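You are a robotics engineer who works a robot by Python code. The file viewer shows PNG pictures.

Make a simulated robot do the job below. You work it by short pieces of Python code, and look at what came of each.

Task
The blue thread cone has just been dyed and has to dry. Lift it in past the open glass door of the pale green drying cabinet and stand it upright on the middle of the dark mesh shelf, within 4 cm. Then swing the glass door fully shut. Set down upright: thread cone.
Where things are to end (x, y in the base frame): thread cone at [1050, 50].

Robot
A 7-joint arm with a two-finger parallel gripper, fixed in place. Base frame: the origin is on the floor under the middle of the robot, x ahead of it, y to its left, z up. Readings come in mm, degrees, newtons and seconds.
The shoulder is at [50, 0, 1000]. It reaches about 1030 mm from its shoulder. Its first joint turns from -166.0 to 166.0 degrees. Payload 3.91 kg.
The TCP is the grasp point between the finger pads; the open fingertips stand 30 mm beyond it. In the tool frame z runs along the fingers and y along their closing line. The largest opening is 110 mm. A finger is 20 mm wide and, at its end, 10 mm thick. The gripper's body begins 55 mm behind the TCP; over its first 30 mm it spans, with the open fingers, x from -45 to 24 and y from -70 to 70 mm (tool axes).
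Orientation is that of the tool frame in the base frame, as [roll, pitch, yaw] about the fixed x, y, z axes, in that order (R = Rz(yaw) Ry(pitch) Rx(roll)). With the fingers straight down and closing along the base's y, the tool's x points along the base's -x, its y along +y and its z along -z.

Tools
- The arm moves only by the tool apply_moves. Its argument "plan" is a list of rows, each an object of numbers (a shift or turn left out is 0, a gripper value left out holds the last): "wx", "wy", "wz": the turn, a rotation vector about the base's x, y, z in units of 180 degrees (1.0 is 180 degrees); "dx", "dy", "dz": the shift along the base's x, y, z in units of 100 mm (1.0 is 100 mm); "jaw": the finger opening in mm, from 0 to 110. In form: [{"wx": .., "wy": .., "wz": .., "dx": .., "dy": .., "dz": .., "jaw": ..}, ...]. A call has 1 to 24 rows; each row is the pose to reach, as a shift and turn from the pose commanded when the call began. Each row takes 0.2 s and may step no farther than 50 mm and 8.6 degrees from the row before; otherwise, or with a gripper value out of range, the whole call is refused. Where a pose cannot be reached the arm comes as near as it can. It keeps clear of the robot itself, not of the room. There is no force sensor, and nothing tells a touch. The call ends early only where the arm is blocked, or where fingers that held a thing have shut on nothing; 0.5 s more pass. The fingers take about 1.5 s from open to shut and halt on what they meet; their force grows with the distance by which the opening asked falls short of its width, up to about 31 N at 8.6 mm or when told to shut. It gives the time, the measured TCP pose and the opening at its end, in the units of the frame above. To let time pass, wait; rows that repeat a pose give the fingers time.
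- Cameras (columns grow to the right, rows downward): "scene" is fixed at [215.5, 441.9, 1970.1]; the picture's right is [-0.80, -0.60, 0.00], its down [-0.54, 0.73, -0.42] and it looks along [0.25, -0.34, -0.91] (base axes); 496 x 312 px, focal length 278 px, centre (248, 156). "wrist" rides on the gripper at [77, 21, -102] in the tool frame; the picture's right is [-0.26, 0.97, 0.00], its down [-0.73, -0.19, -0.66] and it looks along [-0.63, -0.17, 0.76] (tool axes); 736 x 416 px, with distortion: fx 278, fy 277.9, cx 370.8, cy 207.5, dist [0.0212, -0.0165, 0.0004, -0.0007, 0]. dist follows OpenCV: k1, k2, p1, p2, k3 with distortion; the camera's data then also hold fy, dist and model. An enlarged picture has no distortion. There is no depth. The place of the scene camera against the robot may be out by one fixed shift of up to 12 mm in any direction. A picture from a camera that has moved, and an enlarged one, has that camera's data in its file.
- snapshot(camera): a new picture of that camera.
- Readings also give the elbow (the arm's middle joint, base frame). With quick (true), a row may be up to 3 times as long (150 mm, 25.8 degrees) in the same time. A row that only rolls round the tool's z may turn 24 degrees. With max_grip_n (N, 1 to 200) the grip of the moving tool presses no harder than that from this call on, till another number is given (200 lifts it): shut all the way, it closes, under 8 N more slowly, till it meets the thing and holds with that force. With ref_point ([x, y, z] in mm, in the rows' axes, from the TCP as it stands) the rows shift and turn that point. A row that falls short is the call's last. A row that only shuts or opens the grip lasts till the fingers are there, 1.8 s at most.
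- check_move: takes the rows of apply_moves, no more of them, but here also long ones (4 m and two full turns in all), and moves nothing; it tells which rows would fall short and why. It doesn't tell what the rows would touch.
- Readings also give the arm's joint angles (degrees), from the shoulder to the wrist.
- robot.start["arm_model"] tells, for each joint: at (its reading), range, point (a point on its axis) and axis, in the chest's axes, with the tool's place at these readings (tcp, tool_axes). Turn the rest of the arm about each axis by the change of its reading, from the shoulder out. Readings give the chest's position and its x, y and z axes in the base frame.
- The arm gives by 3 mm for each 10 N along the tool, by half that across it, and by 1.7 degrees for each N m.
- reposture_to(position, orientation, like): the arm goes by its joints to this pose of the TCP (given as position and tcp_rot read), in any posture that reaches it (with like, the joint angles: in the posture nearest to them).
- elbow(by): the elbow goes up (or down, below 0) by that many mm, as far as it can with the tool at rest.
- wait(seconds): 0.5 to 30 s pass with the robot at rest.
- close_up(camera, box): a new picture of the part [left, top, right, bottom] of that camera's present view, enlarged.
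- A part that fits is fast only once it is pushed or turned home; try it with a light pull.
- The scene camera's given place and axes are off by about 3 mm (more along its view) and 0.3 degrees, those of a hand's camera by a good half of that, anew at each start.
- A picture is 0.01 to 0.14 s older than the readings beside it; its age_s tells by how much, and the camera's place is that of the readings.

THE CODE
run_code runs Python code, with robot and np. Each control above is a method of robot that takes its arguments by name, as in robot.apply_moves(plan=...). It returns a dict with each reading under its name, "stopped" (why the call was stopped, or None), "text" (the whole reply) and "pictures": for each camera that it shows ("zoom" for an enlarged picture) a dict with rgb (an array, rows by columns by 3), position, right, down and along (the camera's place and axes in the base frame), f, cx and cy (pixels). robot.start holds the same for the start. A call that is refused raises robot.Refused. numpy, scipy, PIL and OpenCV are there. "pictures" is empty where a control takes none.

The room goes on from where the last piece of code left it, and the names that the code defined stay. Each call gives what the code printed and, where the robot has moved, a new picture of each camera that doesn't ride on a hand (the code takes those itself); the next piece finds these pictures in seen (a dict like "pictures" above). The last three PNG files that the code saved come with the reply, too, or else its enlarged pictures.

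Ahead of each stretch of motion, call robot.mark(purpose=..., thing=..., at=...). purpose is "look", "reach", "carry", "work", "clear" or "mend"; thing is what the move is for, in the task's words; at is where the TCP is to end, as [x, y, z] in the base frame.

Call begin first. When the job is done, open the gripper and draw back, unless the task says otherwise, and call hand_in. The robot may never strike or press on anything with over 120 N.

Request:
begin()

```text
The code runs in /workdir/runs/start0.
time: 0.0
position: [522.0, -217.6, 1205.2]
tcp_rot: [179.9, 0.0, -179.9]
width: 110.1
joint angles: [23.6, 10.7, -1.3, 84.2, 0.2, 85.1, -24.9]
elbow: [158.0, -49.7, 1404.0]
chest position: [-1.4, 0.1, 999.5]
chest axes: [[1.0, 0.0004, -0.0001], [-0.0004, 1.0, 0.0], [0.0001, 0.0, 1.0]]
at 0 s; pictures: scene
```

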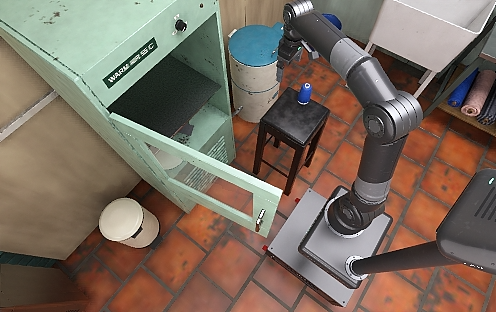

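```python
import PIL.Image as I
print({k:v for k,v in robot.start.items() if k!='pictures'})
p=robot.start['pictures']['scene']
print({k:v for k,v in p.items() if k!='rgb'})
I.fromarray(p['rgb']).resize((1488,936),I.LANCZOS).save('s0.png')
w=robot.snapshot(camera='wrist'); print(w['text'])
w0=w['pictures']['wrist']
print({k:v for k,v in w0.items() if k!='rgb'})
I.fromarray(w0['rgb']).resize((1472,832),I.LANCZOS).save('w0.png')
```

```text
{'stopped': None, 'text': 'time: 0.0\nposition: [522.0, -217.6, 1205.2]\ntcp_rot: [179.9, 0.0, -179.9]\nwidth: 110.1\njoint angles: [23.6, 10.7, -1.3, 84.2, 0.2, 85.1, -24.9]\nelbow: [158.0, -49.7, 1404.0]\nchest position: [-1.4, 0.1, 999.5]\nchest axes: [[1.0, 0.0004, -0.0001], [-0.0004, 1.0, 0.0], [0.0001, 0.0, 1.0]]', 'time': 0.0, 'position': [522.0, -217.6, 1205.2], 'tcp_rot': [179.9, 0.0, -179.9], 'width': 110.1, 'joint angles': [23.6, 10.7, -1.3, 84.2, 0.2, 85.1, -24.9], 'elbow': [158.0, -49.7, 1404.0], 'chest position': [-1.4, 0.1, 999.5], 'chest axes': [[1.0, 0.0004, -0.0001], [-0.0004, 1.0, 0.0], [0.0001, 0.0, 1.0]], 'arm_model': {'at': [23.62, 10.72, -1.31, 84.23, 0.24, 85.06, -24.94], 'range': [[-164.0, 164.0], [-84.0, 118.0], [-147.0, 147.0], [2.0, 147.0], [-164.0, 164.0], [-115.0, 115.0], [-172.0, 172.0]], 'point': [[50.0, 0.0, -179.8], [49.9, 0.0, 0.2], [71.4, -9.4, 124.0], [156.8, -47.7, 405.6], [275.6, -102.7, 434.0], [521.3, -217.0, 410.5], [521.3, -217.0, 340.5]], 'axis': [[0.0001, 0.0, -1.0], [0.4006, 0.9162, 0.0], [0.1703, -0.0745, 0.9826], [0.4211, 0.907, -0.0042], [0.9035, -0.4199, -0.0862], [0.4215, 0.9068, 0.0], [0.0, 0.0, -1.0]], 'slides': [False, False, False, False, False, False, False], 'tcp': [521.3, -217.0, 205.5], 'tool_axes': [[-1.0, -0.0003, 0.0], [-0.0003, 1.0, 0.0], [0.0, 0.0, -1.0]]}}
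{'position': array([ 215.5,  441.9, 1970.1]), 'right': array([-0.8009, -0.5988,  0.    ]), 'down': array([-0.5428,  0.726 , -0.4223]), 'along': array([ 0.2529, -0.3382, -0.9065]), 'f': 278.3, 'cx': 248.0, 'cy': 156.0, 'age_s': 0.099}
taken
{'position': array([ 444.6, -195.9, 1306.5]), 'right': array([2.568e-01, 9.665e-01, 1.000e-04]), 'down': array([ 0.7297, -0.1939,  0.6557]), 'along': array([ 0.6336, -0.1683, -0.7551]), 'f': 278.0, 'cx': 370.8, 'cy': 207.5, 'fy': 277.9, 'dist': array([ 0.0212, -0.0165,  0.0004, -0.0007,  0.    ]), 'model': 'radial', 'age_s': 0.101}
at 0 s; pictures: s0.png, w0.png
```

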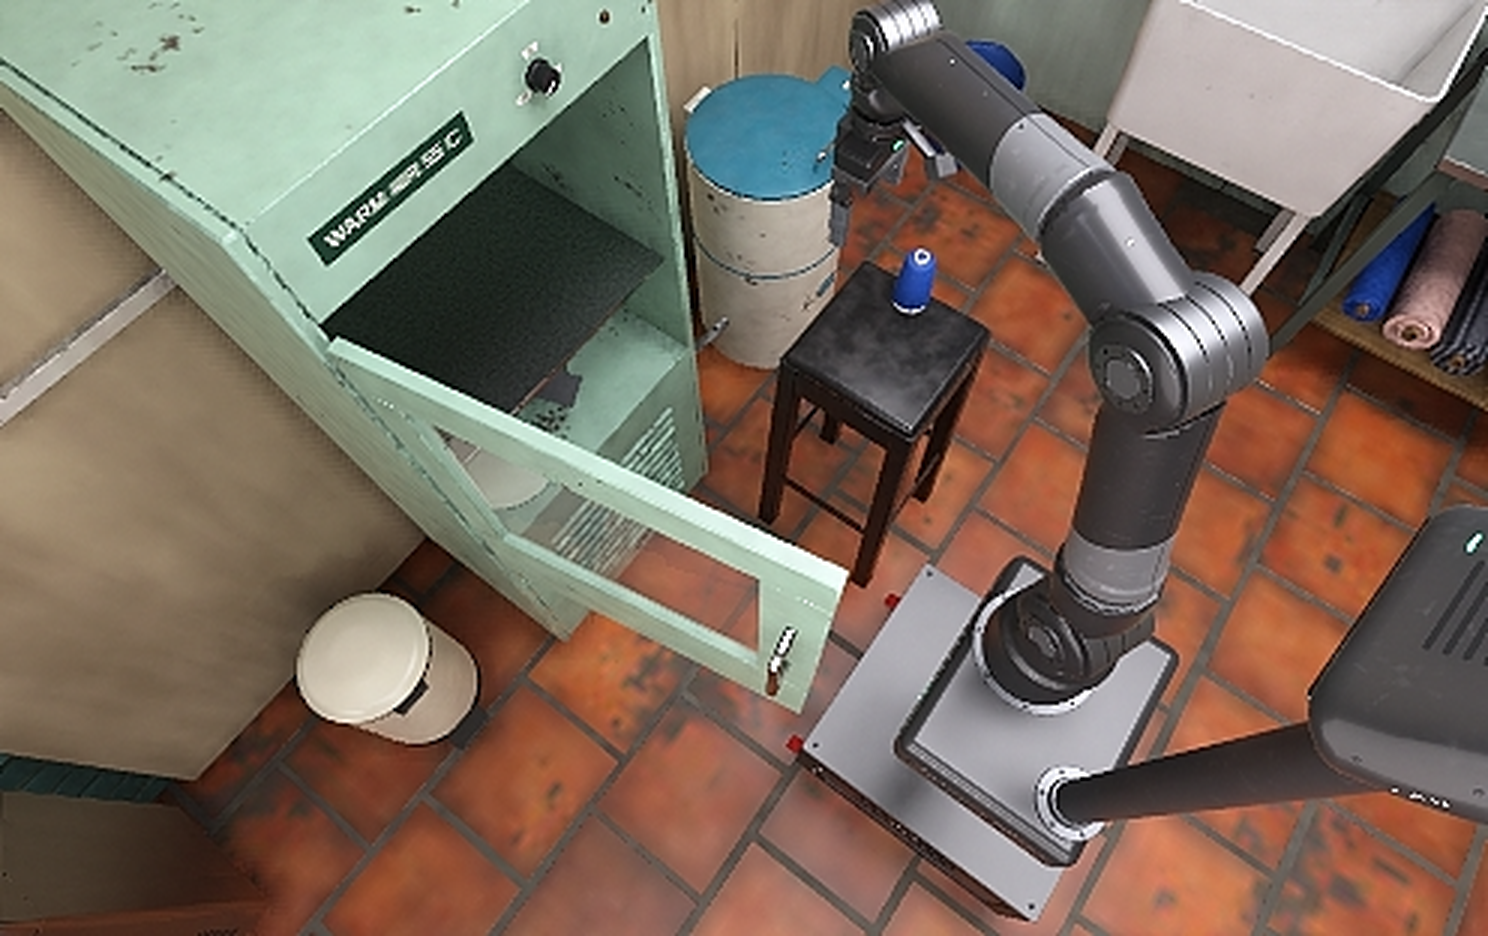

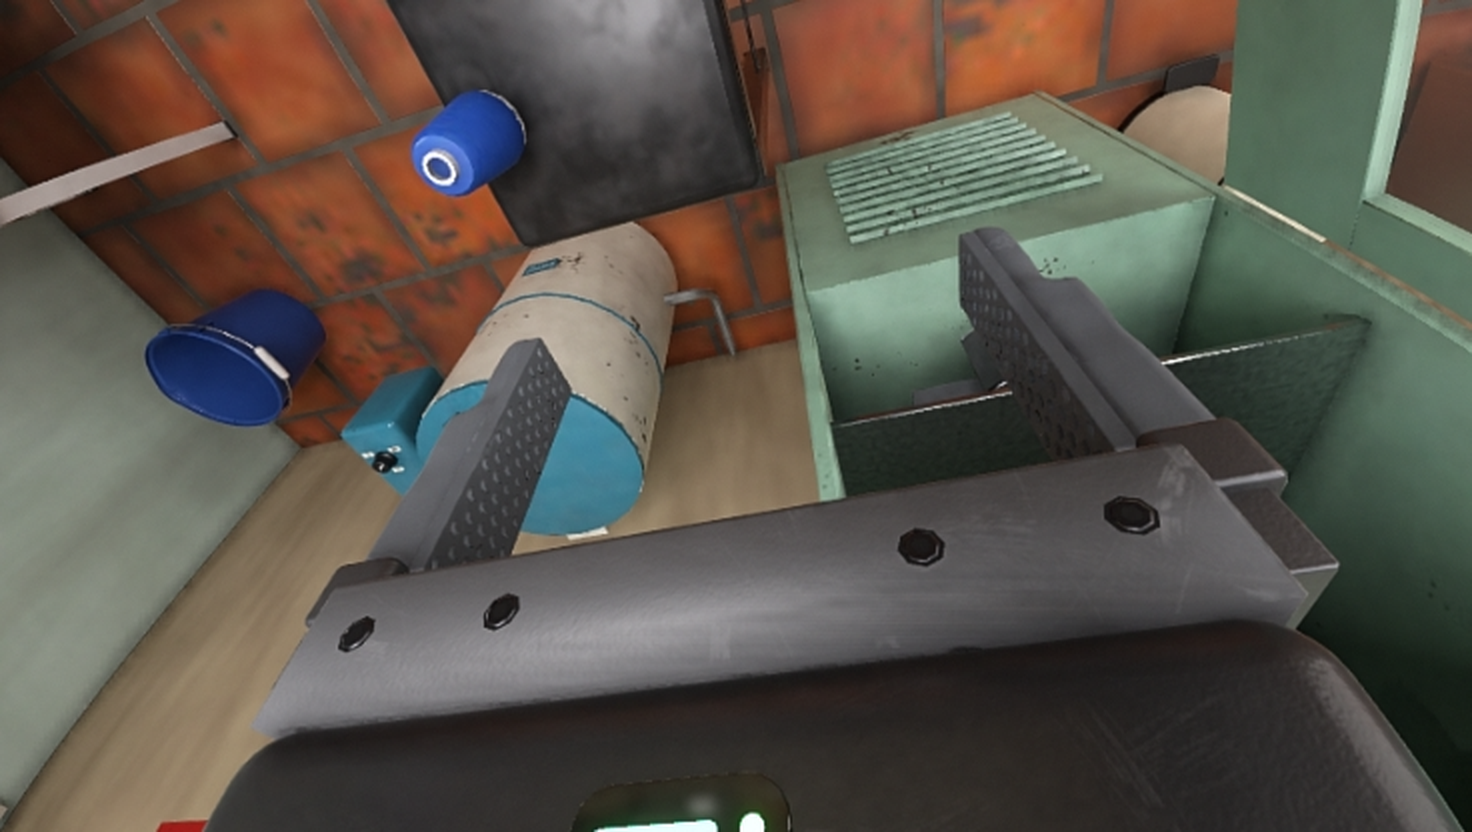

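```python
import cv2
from scipy.spatial.transform import Rotation as Rot
def zoom(cam,box,name):
    r=robot.close_up(camera=cam,box=box); z=r['pictures']['zoom']
    I.fromarray(z['rgb']).save(name+'.png'); print(name,z['rgb'].shape,{k:v for k,v in z.items() if k!='rgb'})
    return z
def ray(p,u,v):
    if 'dist' in p and p['dist'] is not None:
        K=np.array([[p['f'],0,p['cx']],[0,p.get('fy',p['f']),p['cy']],[0,0,1]])
        x,y=cv2.undistortPoints(np.array([[[u,v]]],float),K,np.array(p['dist'],float))[0,0]
    else:
        x=(u-p['cx'])/p['f'];y=(v-p['cy'])/p.get('fy',p['f'])
    d=np.array(p['along'])+x*np.array(p['right'])+y*np.array(p['down'])
    return np.array(p['position'],float),d/np.linalg.norm(d)
def onplane(p,u,v,val,ax=2):
    o,d=ray(p,u,v); return o+d*(val-o[ax])/d[ax]
def tri(*obs):
    A=np.zeros((3,3));b=np.zeros(3);rs=[]
    for p,u,v in obs:
        o,d=ray(p,u,v);M=np.eye(3)-np.outer(d,d);A+=M;b+=M@o;rs.append((M,o))
    X=np.linalg.solve(A,b)
    return X.round(1),[round(np.linalg.norm(M@(X-o)),1) for M,o in rs]
def proj(p,X):
    X=np.array(X,float)-p['position'];z=X@p['along'];x=X@p['right']/z;y=X@p['down']/z
    if 'dist' in p and p['dist'] is not None:
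        k1,k2,p1,p2,k3=p['dist'];r2=x*x+y*y;s=1+k1*r2+k2*r2*r2
        x,y=x*s+2*p1*x*y+p2*(r2+2*x*x),y*s+p1*(r2+2*y*y)+2*p2*x*y
    return np.stack([p['cx']+p['f']*x,p['cy']+p.get('fy',p['f'])*y],-1)
s0=p
zs=zoom('scene',[255,70,345,150],'zs')
zw=zoom('wrist',[185,0,400,135],'zw')
zc=zoom('scene',[90,0,260,170],'zc')
```

```text
zs (312, 496, 3) {'position': array([ 215.5,  441.9, 1970.1]), 'right': array([-0.8009, -0.5988,  0.    ]), 'down': array([-0.5428,  0.726 , -0.4223]), 'along': array([ 0.2529, -0.3382, -0.9065]), 'f': 1085.5, 'cx': 45.2, 'cy': 335.4, 'age_s': 0.099}
zw (416, 736, 3) {'position': array([ 444.6, -195.9, 1306.5]), 'right': array([2.568e-01, 9.665e-01, 1.000e-04]), 'down': array([ 0.7297, -0.1939,  0.6557]), 'along': array([ 0.6336, -0.1683, -0.7551]), 'f': 859.7, 'cx': 608.3, 'cy': 638.8, 'age_s': 0.101}
zc (312, 496, 3) {'position': array([ 215.5,  441.9, 1970.1]), 'right': array([-0.8009, -0.5988,  0.    ]), 'down': array([-0.5428,  0.726 , -0.4223]), 'along': array([ 0.2529, -0.3382, -0.9065]), 'f': 510.8, 'cx': 382.0, 'cy': 286.3, 'age_s': 0.099}
at 0 s; pictures: zs.png, zw.png, zc.png
```

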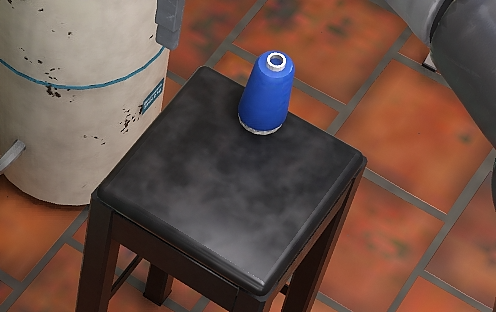

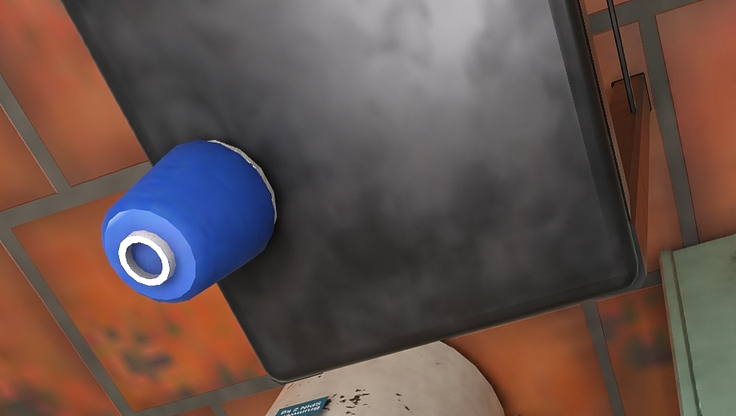

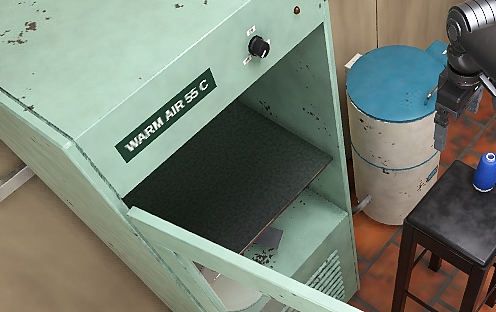

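```python
print('cone top',tri((zs,276,60),(zw,144,260)))
print('stool corner far right',tri((zs,204,66),(zw,278,381)))
print('stool corner far left',tri((zs,92,196),(zw,641,284)))
S=lambda u,v:(s0,(u+.5)/3-.5,(v+.5)/3-.5)
W=lambda u,v:(w0,(u+.5)/2-.5,(v+.5)/2-.5)
print('cab floor right',tri(S(707,470),W(778,166)))
print('cab floor left',tri(S(562,641),W(1040,91)))
print('opening bottom right',tri(S(689,351),W(806,291)))
print('shelf front right',tri(S(664,261),W(833,424)))
z1=zoom('scene',[195,65,255,135],'z1')
z2=zoom('scene',[215,165,305,245],'z2')
z3=zoom('wrist',[385,0,736,260],'z3')
```

```text
cone top (array([ 514.6, -440.1,  884.9]), [np.float64(0.0), np.float64(0.0)])
stool corner far right (array([ 623.8, -470.6,  763.2]), [np.float64(1.1), np.float64(1.1)])
stool corner far left (array([ 636.7, -225. ,  727.4]), [np.float64(1.1), np.float64(1.1)])
cab floor right (array([ 833.6, -219.2,   36.9]), [np.float64(2.7), np.float64(2.7)])
cab floor left (array([840.2, 328.7,  10.2]), [np.float64(0.1), np.float64(0.1)])
opening bottom right (array([ 836.3, -206.7,  599.3]), [np.float64(0.2), np.float64(0.2)])
shelf front right (array([ 868.3, -204.1,  846.9]), [np.float64(0.1), np.float64(0.1)])
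z1 (312, 496, 3) {'position': array([ 215.5,  441.9, 1970.1]), 'right': array([-0.8009, -0.5988,  0.    ]), 'down': array([-0.5428,  0.726 , -0.4223]), 'along': array([ 0.2529, -0.3382, -0.9065]), 'f': 1240.6, 'cx': 350.5, 'cy': 405.6, 'age_s': 0.099}
z2 (312, 496, 3) {'position': array([ 215.5,  441.9, 1970.1]), 'right': array([-0.8009, -0.5988,  0.    ]), 'down': array([-0.5428,  0.726 , -0.4223]), 'along': array([ 0.2529, -0.3382, -0.9065]), 'f': 1085.5, 'cx': 201.2, 'cy': -35.1, 'age_s': 0.099}
z3 (416, 736, 3) {'position': array([ 444.6, -195.9, 1306.5]), 'right': array([2.568e-01, 9.665e-01, 1.000e-04]), 'down': array([ 0.7297, -0.1939,  0.6557]), 'along': array([ 0.6336, -0.1683, -0.7551]), 'f': 422.4, 'cx': 135.5, 'cy': 334.9, 'age_s': 0.101}
at 0 s; pictures: z1.png, z2.png, z3.png
```

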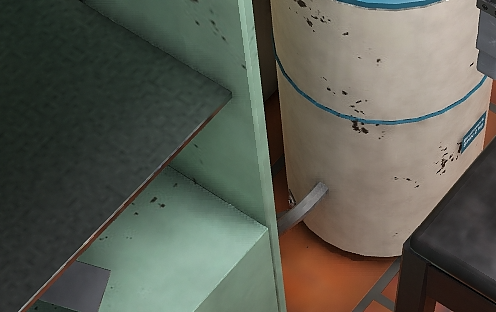

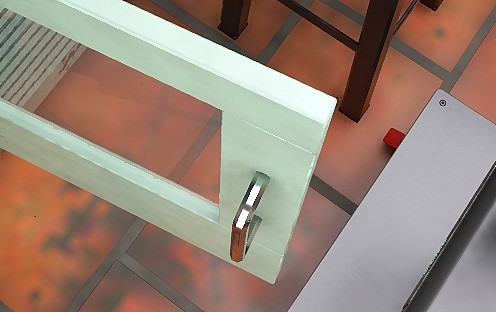

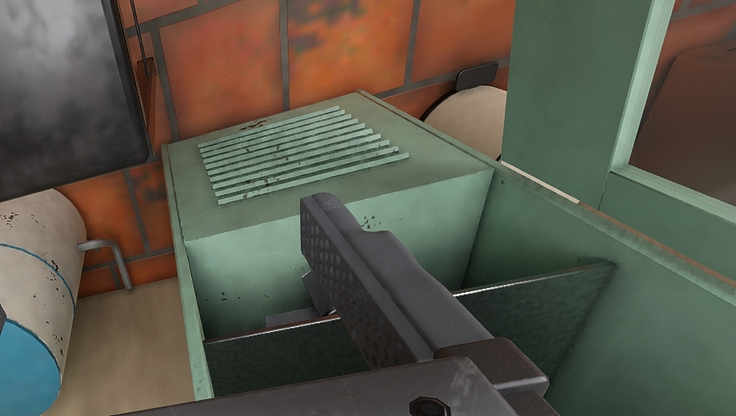

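```python
np.set_printoptions(precision=1,suppress=True)
print('shelf FR',tri((z1,232,94),(z3,203,341)))
print('open bottom R',tri((z1,268,227),(z3,184,242)))
for z in (830,850,870):
  print('shelf z',z,'back right',onplane(*S(507,166),z),'front right',onplane(z1,232,94,z),'front left w',onplane(z3,617,264,z), onplane(z3,455,295,z), onplane(*S(513,413),z))
print('opening top R',onplane(*S(645,37),838,0),'top L',onplane(*S(324,326),838,0))
print('cab top L',onplane(*S(245,222),838,0), onplane(*S(530,0),838,0))
print('knob',onplane(*S(540,75),830,0))
print('open bottom L',onplane(z3,492,170,838,0))
print('door hinge top',onplane(*S(338,338),830,0),onplane(*S(329,349),830,0))
print('door hinge bottom (wrist)',onplane(z3,501,160,830,0))
for z in (1250,1275,1300,1325,1350):
  print(z,'door top',onplane(*S(338,338),z),onplane(*S(329,349),z),onplane(z2,337,98,z),onplane(z2,325,126,z))
print('floor',onplane(*S(707,470),0),onplane(*S(562,641),0),onplane(*W(778,166),0),onplane(*W(1040,91),0))
z4=zoom('scene',[85,90,165,150],'z4')
z5=zoom('scene',[140,160,220,220],'z5')
z6=zoom('scene',[240,195,285,240],'z6')
```

```text
shelf FR (array([ 867. , -206.6,  848.3]), [np.float64(1.1), np.float64(1.1)])
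open bottom R (array([ 834.9, -207.3,  607.7]), [np.float64(0.2), np.float64(0.2)])
shelf z 830 back right [1242.  -210.4  830. ] front right [ 878.9 -218.1  830. ] front left w [887.4 336.2 830. ] [887.2 143.  830. ] [880.  155.6 830. ]
shelf z 850 back right [1224. -199.  850.] front right [ 867.2 -206.5  850. ] front left w [868.8 313.9 850. ] [868.7 128.8 850. ] [868.4 160.7 850. ]
shelf z 870 back right [1206.  -187.5  870. ] front right [ 855.6 -194.9  870. ] front left w [850.2 291.5 870. ] [850.1 114.6 870. ] [856.7 165.7 870. ]
opening top R [ 838.  -192.9 1290. ] top L [ 838.   308.6 1277.5]
cab top L [ 838.   306.4 1425.4] [ 838.   -40.3 1424.8]
knob [ 830.   -22.9 1354.3]
open bottom L [838.  307.2 603.1]
door hinge top [ 830.   306.8 1261.3] [ 830.   320.5 1258.1]
door hinge bottom (wrist) [830. 325. 592.]
1250 door top [ 839.8  304.6 1250. ] [ 837.   319.1 1250. ] [ 280.2  198.4 1250. ] [ 275.7  219.9 1250. ]
1275 door top [ 818.2  309.4 1275. ] [ 815.4  323.4 1275. ] [ 278.   206.8 1275. ] [ 273.6  227.6 1275. ]
1300 door top [ 796.5  314.1 1300. ] [ 793.8  327.7 1300. ] [ 275.7  215.3 1300. ] [ 271.5  235.3 1300. ]
1325 door top [ 774.8  318.9 1325. ] [ 772.3  331.9 1325. ] [ 273.5  223.7 1325. ] [ 269.4  243.  1325. ]
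1350 door top [ 753.1  323.7 1350. ] [ 750.7  336.2 1350. ] [ 271.2  232.2 1350. ] [ 267.3  250.8 1350. ]
floor [ 842.6 -231.6    0. ] [843.4 328.1   0. ] [ 847.8 -219.8    0. ] [843.4 332.8   0. ]
z4 (312, 496, 3) {'position': array([ 215.5,  441.9, 1970.1]), 'right': array([-0.8, -0.6,  0. ]), 'down': array([-0.5,  0.7, -0.4]), 'along': array([ 0.3, -0.3, -0.9]), 'f': 1447.4, 'cx': 887.6, 'cy': 343.2, 'age_s': 0.099}
z5 (312, 496, 3) {'position': array([ 215.5,  441.9, 1970.1]), 'right': array([-0.8, -0.6,  0. ]), 'down': array([-0.5,  0.7, -0.4]), 'along': array([ 0.3, -0.3, -0.9]), 'f': 1447.4, 'cx': 601.6, 'cy': -20.8, 'age_s': 0.099}
z6 (312, 496, 3) {'position': array([ 215.5,  441.9, 1970.1]), 'right': array([-0.8, -0.6,  0. ]), 'down': array([-0.5,  0.7, -0.4]), 'along': array([ 0.3, -0.3, -0.9]), 'f': 1929.8, 'cx': 147.5, 'cy': -270.4, 'age_s': 0.099}
at 0 s; pictures: z4.png, z5.png, z6.png
```

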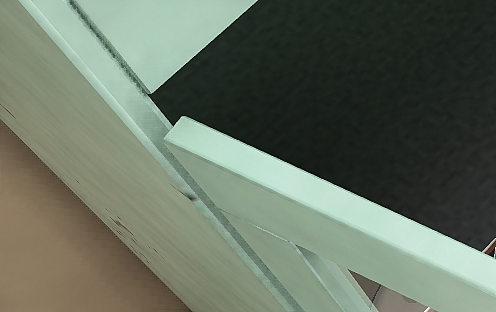

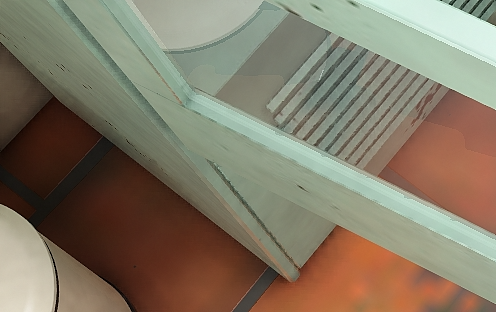

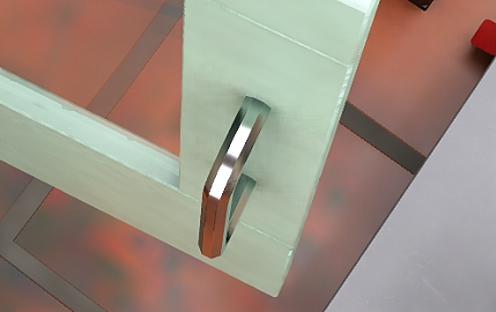

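```python
np.set_printoptions(precision=2,suppress=True)
za=zoom('scene',[280,72,330,114],'za')
zb=zoom('wrist',[195,35,275,105],'zb')
def circ(c,r,z,n=90):
    a=np.linspace(0,2*np.pi,n);return np.stack([c[0]+r*np.cos(a),c[1]+r*np.sin(a),np.full(n,z)],1)
def overlay(p,curves,name,sc=2):
    im=cv2.resize(np.ascontiguousarray(p['rgb']),None,fx=sc,fy=sc,interpolation=cv2.INTER_CUBIC)
    for c in curves:
        uv=(proj(p,c)+.5)*sc-.5
        cv2.polylines(im,[np.round(uv*16).astype(np.int32)],False,(255,255,0),1,cv2.LINE_AA,4)
    I.fromarray(im).save(name+'.png')
c=(514.6,-440.1)
cv=[circ(c,13,885),circ(c,31,750)]
overlay(za,cv,'za',3);overlay(zb,cv,'zb')
r=robot.check_move(plan=[{'dz':-1.0,'wz':0.3}]);print(r)
```

```text
za (312, 496, 3) {'position': array([ 215.5,  441.9, 1970.1]), 'right': array([-0.8, -0.6,  0. ]), 'down': array([-0.54,  0.73, -0.42]), 'along': array([ 0.25, -0.34, -0.91]), 'f': 2067.7, 'cx': -175.4, 'cy': 624.0, 'age_s': 0.099}
zb (416, 736, 3) {'position': array([ 444.6, -195.9, 1306.5]), 'right': array([0.26, 0.97, 0.  ]), 'down': array([ 0.73, -0.19,  0.66]), 'along': array([ 0.63, -0.17, -0.76]), 'f': 1662.0, 'cx': 1173.7, 'cy': 1025.0, 'age_s': 0.101}
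{'stopped': None, 'text': 'every row is in reach', 'every row is in reach': '', 'pictures': {}}
at 0 s; pictures: scene, za.png, zb.png
```

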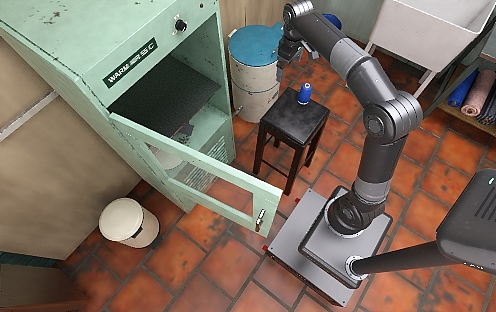

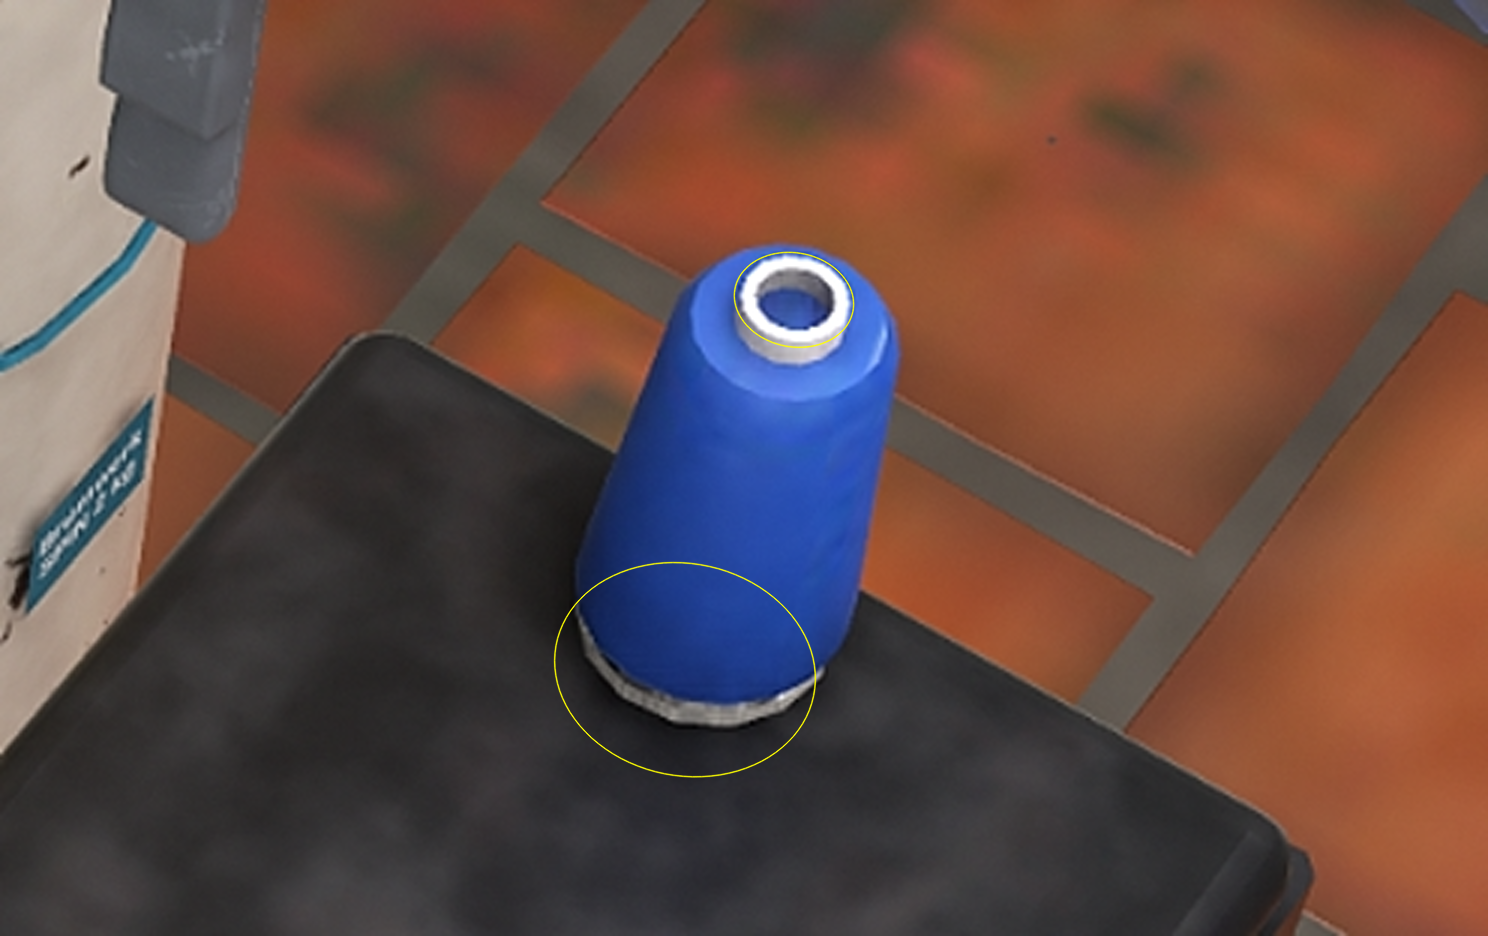

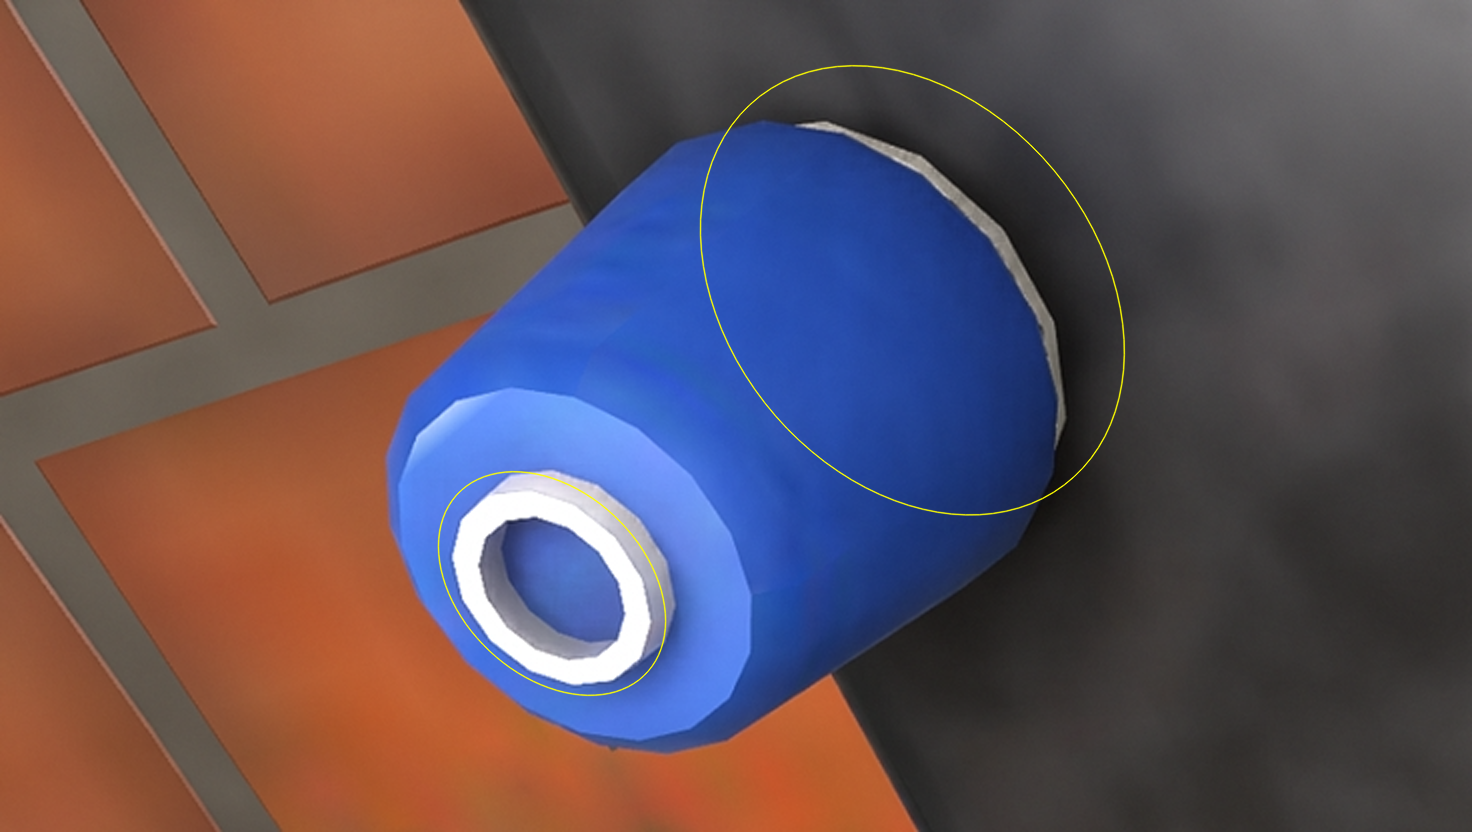

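```python
from scipy.spatial.transform import Slerp
from scipy.interpolate import CubicSpline, PchipInterpolator
AM=robot.start['arm_model']; q0=np.array(AM['at']);PT=np.array(AM['point'])+[0,0,1000];AX=np.array(AM['axis']);AX/=np.linalg.norm(AX,axis=1)[:,None]
T0=np.array(AM['tcp'])+[0,0,1000];R0=np.array(AM['tool_axes']).T;RG=np.array(AM['range'])
def fk(q):
    R=np.eye(3);t=np.zeros(3);P=[];A=[]
    for i in range(7):
        P.append(R@PT[i]+t);A.append(R@AX[i])
        Ri=Rot.from_rotvec(AX[i]*np.radians(q[i]-q0[i])).as_matrix()
        t=t+R@(PT[i]-Ri@PT[i]);R=R@Ri
    return R@T0+t,R@R0,np.array(P),np.array(A)
def ik(q,p,Rt,it=40):
    q=np.array(q,float)
    for _ in range(it):
        x,R,P,A=fk(q);e=np.r_[(p-x)/300,Rot.from_matrix(Rt@R.T).as_rotvec()]
        if np.linalg.norm(e)<1e-4:break
        J=np.vstack([np.cross(A,x-P).T/300,A.T])
        dq=J.T@np.linalg.solve(J@J.T+1e-3*np.eye(6),e)
        q=np.clip(q+np.degrees(dq),RG[:,0],RG[:,1])
    return q,np.linalg.norm(e)
def ori(yaw,down,roll=0):
    # fingers point at azimuth yaw, 'down' degrees under the horizontal; camera on top
    y,d=np.radians([yaw,down]);z=np.array([np.cos(y)*np.cos(d),np.sin(y)*np.cos(d),-np.sin(d)]);x=np.array([np.cos(y)*np.sin(d),np.sin(y)*np.sin(d),np.cos(d)])
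    return np.stack([x,np.cross(z,x),z],1)@Rot.from_euler('z',roll,degrees=True).as_matrix()
def path(keys,vmax=42,wmax=7.5,ease=(True,True),n=None):
    # keys: rows of x,y,z,yaw,down[,roll]; smooth path, resampled with eased speed
    K=np.array([list(k)+[0]*(6-len(k)) for k in keys],float)
    d=np.maximum(np.linalg.norm(np.diff(K[:,:3],axis=0),axis=1)/vmax,np.linalg.norm(np.diff(K[:,3:],axis=0),axis=1)/wmax)
    s=np.r_[0,np.cumsum(d)];f=PchipInterpolator(s,K);u=np.linspace(0,s[-1],600);D=f(u)
    Rs=Rot.from_matrix([ori(*k[3:]) for k in D])
    c=np.r_[0,np.cumsum(np.maximum(np.linalg.norm(np.diff(D[:,:3],axis=0),axis=1)/vmax,np.degrees((Rs[1:]*Rs[:-1].inv()).magnitude())/wmax))]
    a=[.4,.75] if ease[0] else [];b=[.75,.4] if ease[1] else []
    m=max(0,int(np.ceil(c[-1]-sum(a)-sum(b))));v=np.array(a+[1]*m+b);t=np.cumsum(v)/v.sum()*c[-1]
    D=f(np.interp(t,c,u));return [(k[:3],ori(*k[3:])) for k in D]
def sim(q,poses,every=3):
    for i,(p,R) in enumerate(poses):
        q,e=ik(q,p,R);P=fk(q)[2]
        if i%every==0 or i==len(poses)-1 or e>1e-2:print(i,p.round(),q.round(),'el',P[3].round(),'wr',P[5].round(),'ERR %.3f'%e if e>2e-3 else '')
    return q
cur=[np.array(robot.start['position']),Rot.from_euler('xyz',robot.start['tcp_rot'],degrees=True).as_matrix()]
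def rows(poses,jaw=None):
    out=[]
    for i,(p,R) in enumerate(poses):
        w=Rot.from_matrix(R@cur[1].T).as_rotvec()/np.pi;d=(p-cur[0])/100
        r=dict(wx=w[0],wy=w[1],wz=w[2],dx=d[0],dy=d[1],dz=d[2]);r={k:float(v) for k,v in r.items()}
        if jaw is not None:
            j=jaw[i] if hasattr(jaw,'__len__') else jaw
            if j is not None:r['jaw']=float(j)
        out.append(r)
    return out
def go(poses,jaw=None,**kw):
    global last
    last=robot.apply_moves(plan=rows(poses,jaw),**kw);print(last['text'],last['stopped'])
    cur[0],cur[1]=np.array(poses[-1][0]),poses[-1][1]
    Rm=Rot.from_euler('xyz',last['tcp_rot'],degrees=True)
    print('err',np.array(last['position'])-cur[0],np.degrees((Rm*Rot.from_matrix(cur[1]).inv()).as_rotvec()))
    return last
G=np.array([514.6,-440.1,836]);gy,gd=-70,14
pre=G-110*ori(gy,gd)[:,2];print(pre)
A=path([[522,-217.6,1205.2,-180,90],[470,-270,990,-105,40],[*pre,gy,gd]]);print(len(A))
q=sim(q0,A)
q=sim(q,path([[*pre,gy,gd],[*G,gy,gd]]))
B=path([[*G,gy,gd],[520,-432,900,gy,gd],[660,-130,960,-35,gd],[820,35,960,-12,gd],[1050,50,945,-5,gd],[1050,50,918,-5,gd]]);print(len(B))
q=sim(q,B)
C=path([[1050,50,918,-5,gd],[900,60,945,-8,gd],[740,60,1030,-20,25],[560,100,1340,-50,45],[420,300,1350,-75,55],[385,285,1245,-75,55]])
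q=sim(q,C)
H=np.array([825,320])
def dp(a,r,off,z):
    a=np.radians(a);u=np.array([-np.sin(a),-np.cos(a)]);n=np.array([-np.cos(a),np.sin(a)]);return [*(H+r*u+off*n),z]
D=path([dp(a,450,30,1245)+[-25-50*a/79,38+17*a/79] for a in np.linspace(79,0,9)])
q=sim(q,D)
print(robot.check_move(plan=rows(A))['text'])
allp=[A[5],A[10],A[-1],(G,ori(gy,gd))]+B[2::4]+[B[-1]]+C[3::5]+[C[-1]]+D[2::5]+[D[-1]]
print(len(allp),robot.check_move(plan=rows(allp))['text'])
```

```text
[ 478.1  -339.8   862.61]
20
0 [ 519. -218. 1199.] [ 24.  11.  -1.  85.  -0.  86. -27.] el [ 159.  -49. 1405.] wr [ 524. -217. 1404.] 
3 [ 500. -222. 1156.] [ 23.  13.   0.  89.  -8.  87. -41.] el [ 173.  -52. 1400.] wr [ 541. -208. 1356.] 
6 [ 484. -234. 1105.] [ 21.  15.   2.  96. -21.  83. -52.] el [ 185.  -51. 1397.] wr [ 551. -182. 1292.] 
9 [ 474. -250. 1051.] [ 19.  16.   2. 106. -37.  74. -57.] el [ 196.  -48. 1393.] wr [ 542. -148. 1215.] 
12 [ 470. -269.  994.] [ 15.  18.   1. 117. -58.  63. -51.] el [ 215.  -44. 1386.] wr [ 513. -120. 1127.] 
15 [ 471. -297.  932.] [ 12.  25.  -4. 128. -90.  56. -31.] el [ 257.  -48. 1365.] wr [ 466. -116. 1028.] 
18 [ 477. -334.  872.] [  13.   37.   -9.  133. -126.   64.   -5.] el [ 325.  -72. 1312.] wr [ 417. -146.  927.] 
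19 [ 478. -340.  863.] [  14.   39.  -10.  133. -130.   66.   -2.] el [ 336.  -79. 1300.] wr [ 410. -153.  912.] 
0 [ 483. -352.  859.] [  15.   40.  -10.  131. -132.   65.   -2.] el [ 339.  -85. 1296.] wr [ 414. -165.  909.] 
3 [ 510. -428.  839.] [  21.   46.  -13.  121. -137.   60.   -3.] el [ 355. -124. 1263.] wr [ 442. -241.  889.] 
4 [ 515. -440.  836.] [  21.   47.  -13.  119. -138.   59.   -3.] el [ 358. -130. 1258.] wr [ 447. -253.  886.] 
24
0 [ 515. -440.  852.] [  21.   45.  -13.  120. -138.   58.   -4.] el [ 349. -125. 1270.] wr [ 447. -253.  902.] 
3 [ 542. -382.  928.] [  16.   34.  -12.  124. -134.   54.  -12.] el [ 304.  -79. 1328.] wr [ 459. -201.  978.] 
6 [ 588. -272.  950.] [   8.   29.   -8.  128. -136.   56.  -14.] el [ 283.  -40. 1350.] wr [ 467. -114. 1000.] 
9 [ 640. -162.  959.] [   2.   28.   -3.  127. -139.   55.  -16.] el [ 281.  -11. 1353.] wr [ 486.  -37. 1009.] 
12 [707. -61. 960.] [  -2.   31.    1.  120. -143.   52.  -18.] el [ 300.   11. 1340.] wr [ 528.   27. 1010.] 
15 [792.  25. 960.] [  -5.   37.    4.  107. -148.   45.  -21.] el [ 336.   26. 1310.] wr [ 599.   74. 1010.] 
18 [911.  43. 959.] [  -4.   49.    4.   83. -150.   31.  -25.] el [ 393.   26. 1245.] wr [ 714.   73. 1008.] 
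21 [1032.   49.  951.] [  -8.   68.   -7.   45. -133.   12.  -37.] el [ 451.   49. 1121.] wr [ 834.   68. 1001.] 
23 [1050.   50.  918.] [  -9.   76.  -14.   35. -124.    8.  -40.] el [ 463.   55. 1068.] wr [852.  67. 968.] 
0 [1034.   52.  919.] [  -7.   71.   -4.   44. -138.   13.  -34.] el [ 457.   44. 1101.] wr [836.  69. 969.] 
3 [924.  60. 939.] [  -5.   53.    4.   79. -151.   31.  -25.] el [ 406.   31. 1224.] wr [727.  85. 988.] 
6 [811.  60. 981.] [  -9.   37.    2.  101. -138.   36.  -30.] el [ 328.   44. 1314.] wr [ 622.  105. 1046.] 
9 [ 717.   60. 1057.] [ -17.   21.   -3.  110. -101.   33.  -57.] el [ 227.   53. 1379.] wr [ 549.  131. 1150.] 
12 [ 662.   67. 1165.] [-19.  10.  -0. 105. -67.  44. -88.] el [ 154.   35. 1408.] wr [ 515.  155. 1278.] 
15 [ 615.   80. 1277.] [ -20.    5.    3.   92.  -50.   64. -103.] el [ 122.   28. 1415.] wr [ 493.  181. 1406.] 
18 [ 536.  121. 1343.] [-25.   5.   6.  80. -43.  91. -97.] el [ 116.   35. 1416.] wr [ 455.  235. 1493.] 
21 [ 475.  226. 1348.] [-33.  11.  11.  69. -40. 111. -79.] el [ 147.   74. 1404.] wr [ 427.  342. 1510.] 
22 [ 455.  261. 1349.] [-39.  14.  10.  65. -38. 115. -73.] el [ 155.   93. 1398.] wr [ 416.  377. 1514.] ERR 0.019
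23 [ 431.  294. 1350.] [-52.  16.  -3.  61. -33. 115. -69.] el [ 148.  121. 1392.] wr [ 399.  408. 1518.] ERR 0.087
24 [ 405.  299. 1329.] [-57.  13.  -6.  69. -30. 115. -64.] el [ 128.  110. 1400.] wr [ 374.  413. 1497.] ERR 0.035
27 [ 385.  285. 1245.] [-58.   8.  -6.  87. -28. 106. -56.] el [ 107.   82. 1410.] wr [ 355.  399. 1413.] 
0 [ 380.  248. 1245.] [-57.   4.  -7.  93. -29. 103. -58.] el [  90.   53. 1417.] wr [ 347.  362. 1412.] 
3 [ 411.  141. 1245.] [-52.  -6. -11. 104. -38.  93. -73.] el [  54.   -8. 1422.] wr [ 357.  256. 1405.] 
6 [ 474.   37. 1245.] [-47.  -9. -20. 108. -46.  78. -90.] el [  38.  -33. 1421.] wr [ 396.  148. 1398.] 
9 [ 563.  -47. 1245.] [ -42.   -4.  -32.  104.  -45.   59. -108.] el [  66.  -14. 1422.] wr [ 460.   56. 1390.] 
12 [ 670. -104. 1245.] [ -33.    9.  -39.   92.  -27.   40. -134.] el [ 147.   32. 1410.] wr [ 545.  -15. 1381.] 
15 [ 779. -129. 1245.] [ -15.   23.  -30.   76.   -6.   35. -158.] el [ 243.   33. 1374.] wr [ 635.  -57. 1372.] 
16 [ 795. -130. 1245.] [ -13.   25.  -28.   73.   -4.   35. -161.] el [ 257.   29. 1367.] wr [ 649.  -62. 1371.] 
every row is in reach
21 every row is in reach
at 0 s; pictures: scene
```

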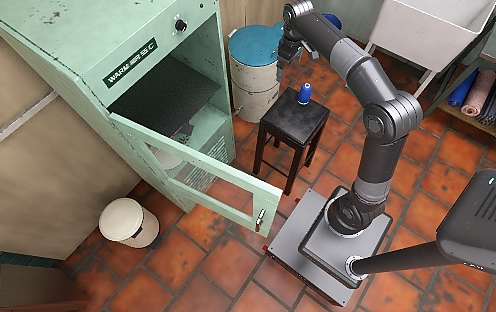

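```python
robot.mark(purpose='reach',thing='thread cone',at=G.tolist())
go(A,110)
w1=robot.snapshot(camera='wrist')['pictures']['wrist']
cv=[circ(c,11.5,885),circ(c,30,768),circ(c,27,836)]
overlay(w1,cv,'w1')
```

```text
time: 4.5
position: [478.0, -338.1, 861.6]
tcp_rot: [179.9, -76.0, -69.7]
width: 110.1
joint angles: [15.0, 39.3, -8.8, 133.1, -130.7, 66.5, -2.5]
elbow: [333.0, -82.7, 1298.5]
joints allow a turn about the tool's z of: [230.0, -240.0]
chest position: [-1.4, 0.1, 999.5]
chest axes: [[1.0, 0.0004, -0.0001], [-0.0004, 1.0, 0.0], [0.0001, 0.0, 1.0]] None
err [-0.1   1.7  -1.01] [-0.01  0.02  0.2 ]
at 5 s; pictures: scene, w1.png
```

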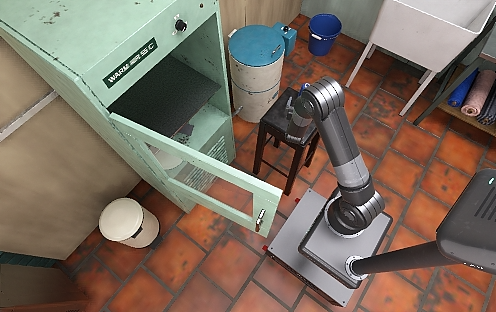

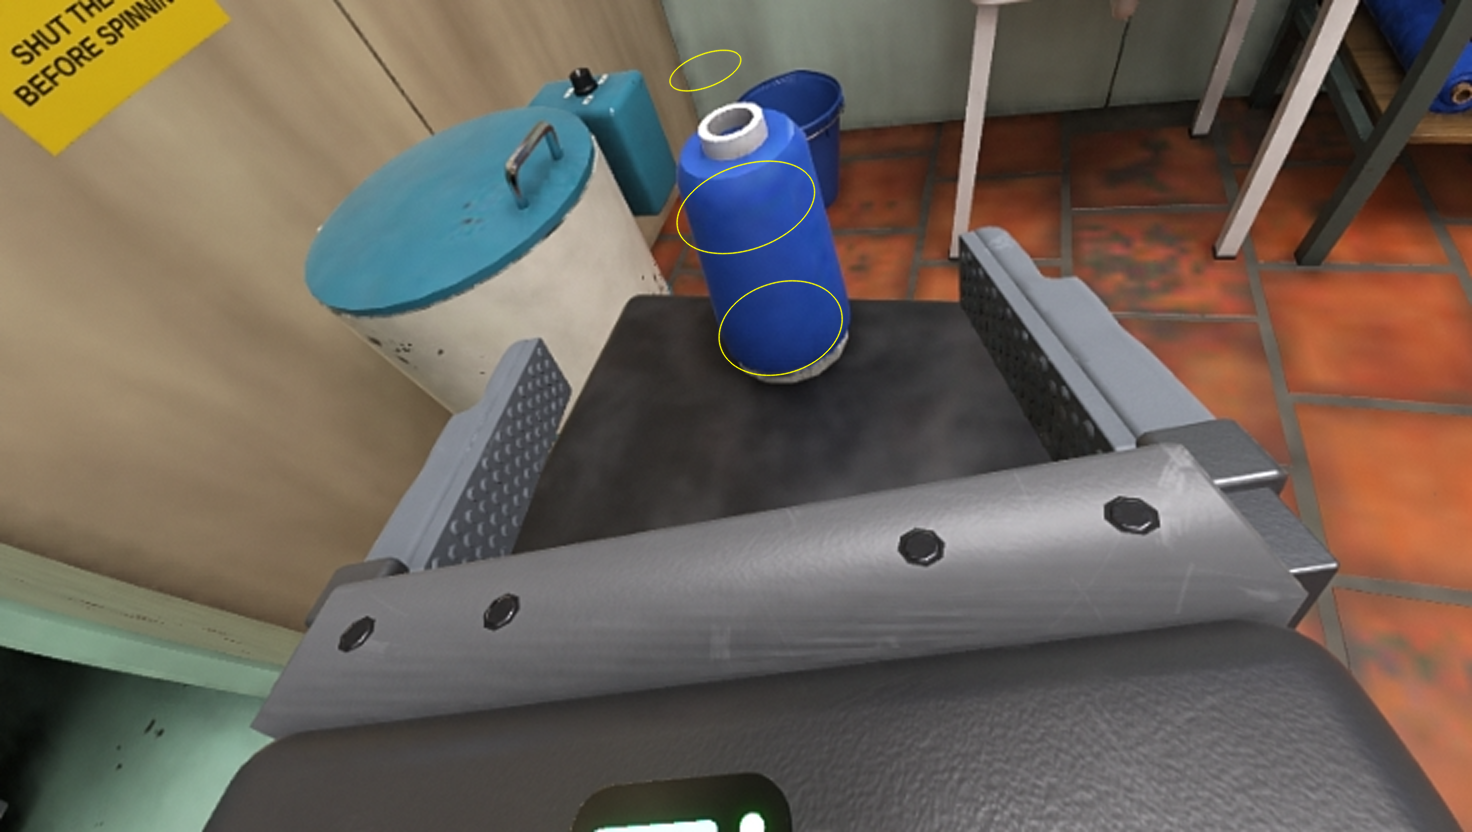

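```python
h=lambda p,u,v,sc=2:(p,(u+.5)/sc-.5,(v+.5)/sc-.5)
print(tri(h(w1,731,122),h(zb,552,587)))
print(tri(h(w1,731,122),h(zb,552,587),h(za,796,299,3)))
z7=zoom('wrist',[290,35,490,205],'z7')
X,_=tri(h(w1,731,122),h(zb,552,587))
c=X[:2]
cv=[circ(c,12,X[2]),circ(c,31,745),circ(c,28,815)]
overlay(z7,cv,'z7');overlay(zb,cv,'zb');overlay(za,cv,'za',3)
```

```text
(array([ 518.5, -455.6,  859.1]), [np.float64(0.6), np.float64(0.6)])
(array([ 519.7, -458.1,  858.8]), [np.float64(1.1), np.float64(2.3), np.float64(3.1)])
z7 (416, 736, 3) {'position': array([ 431.2, -269.9,  962. ]), 'right': array([-0.93, -0.27, -0.25]), 'down': array([-0.1 ,  0.83, -0.55]), 'along': array([ 0.36, -0.48, -0.8 ]), 'f': 683.4, 'cx': 320.8, 'cy': 422.1, 'age_s': 0.117}
at 5 s; pictures: z7.png, zb.png, za.png
```

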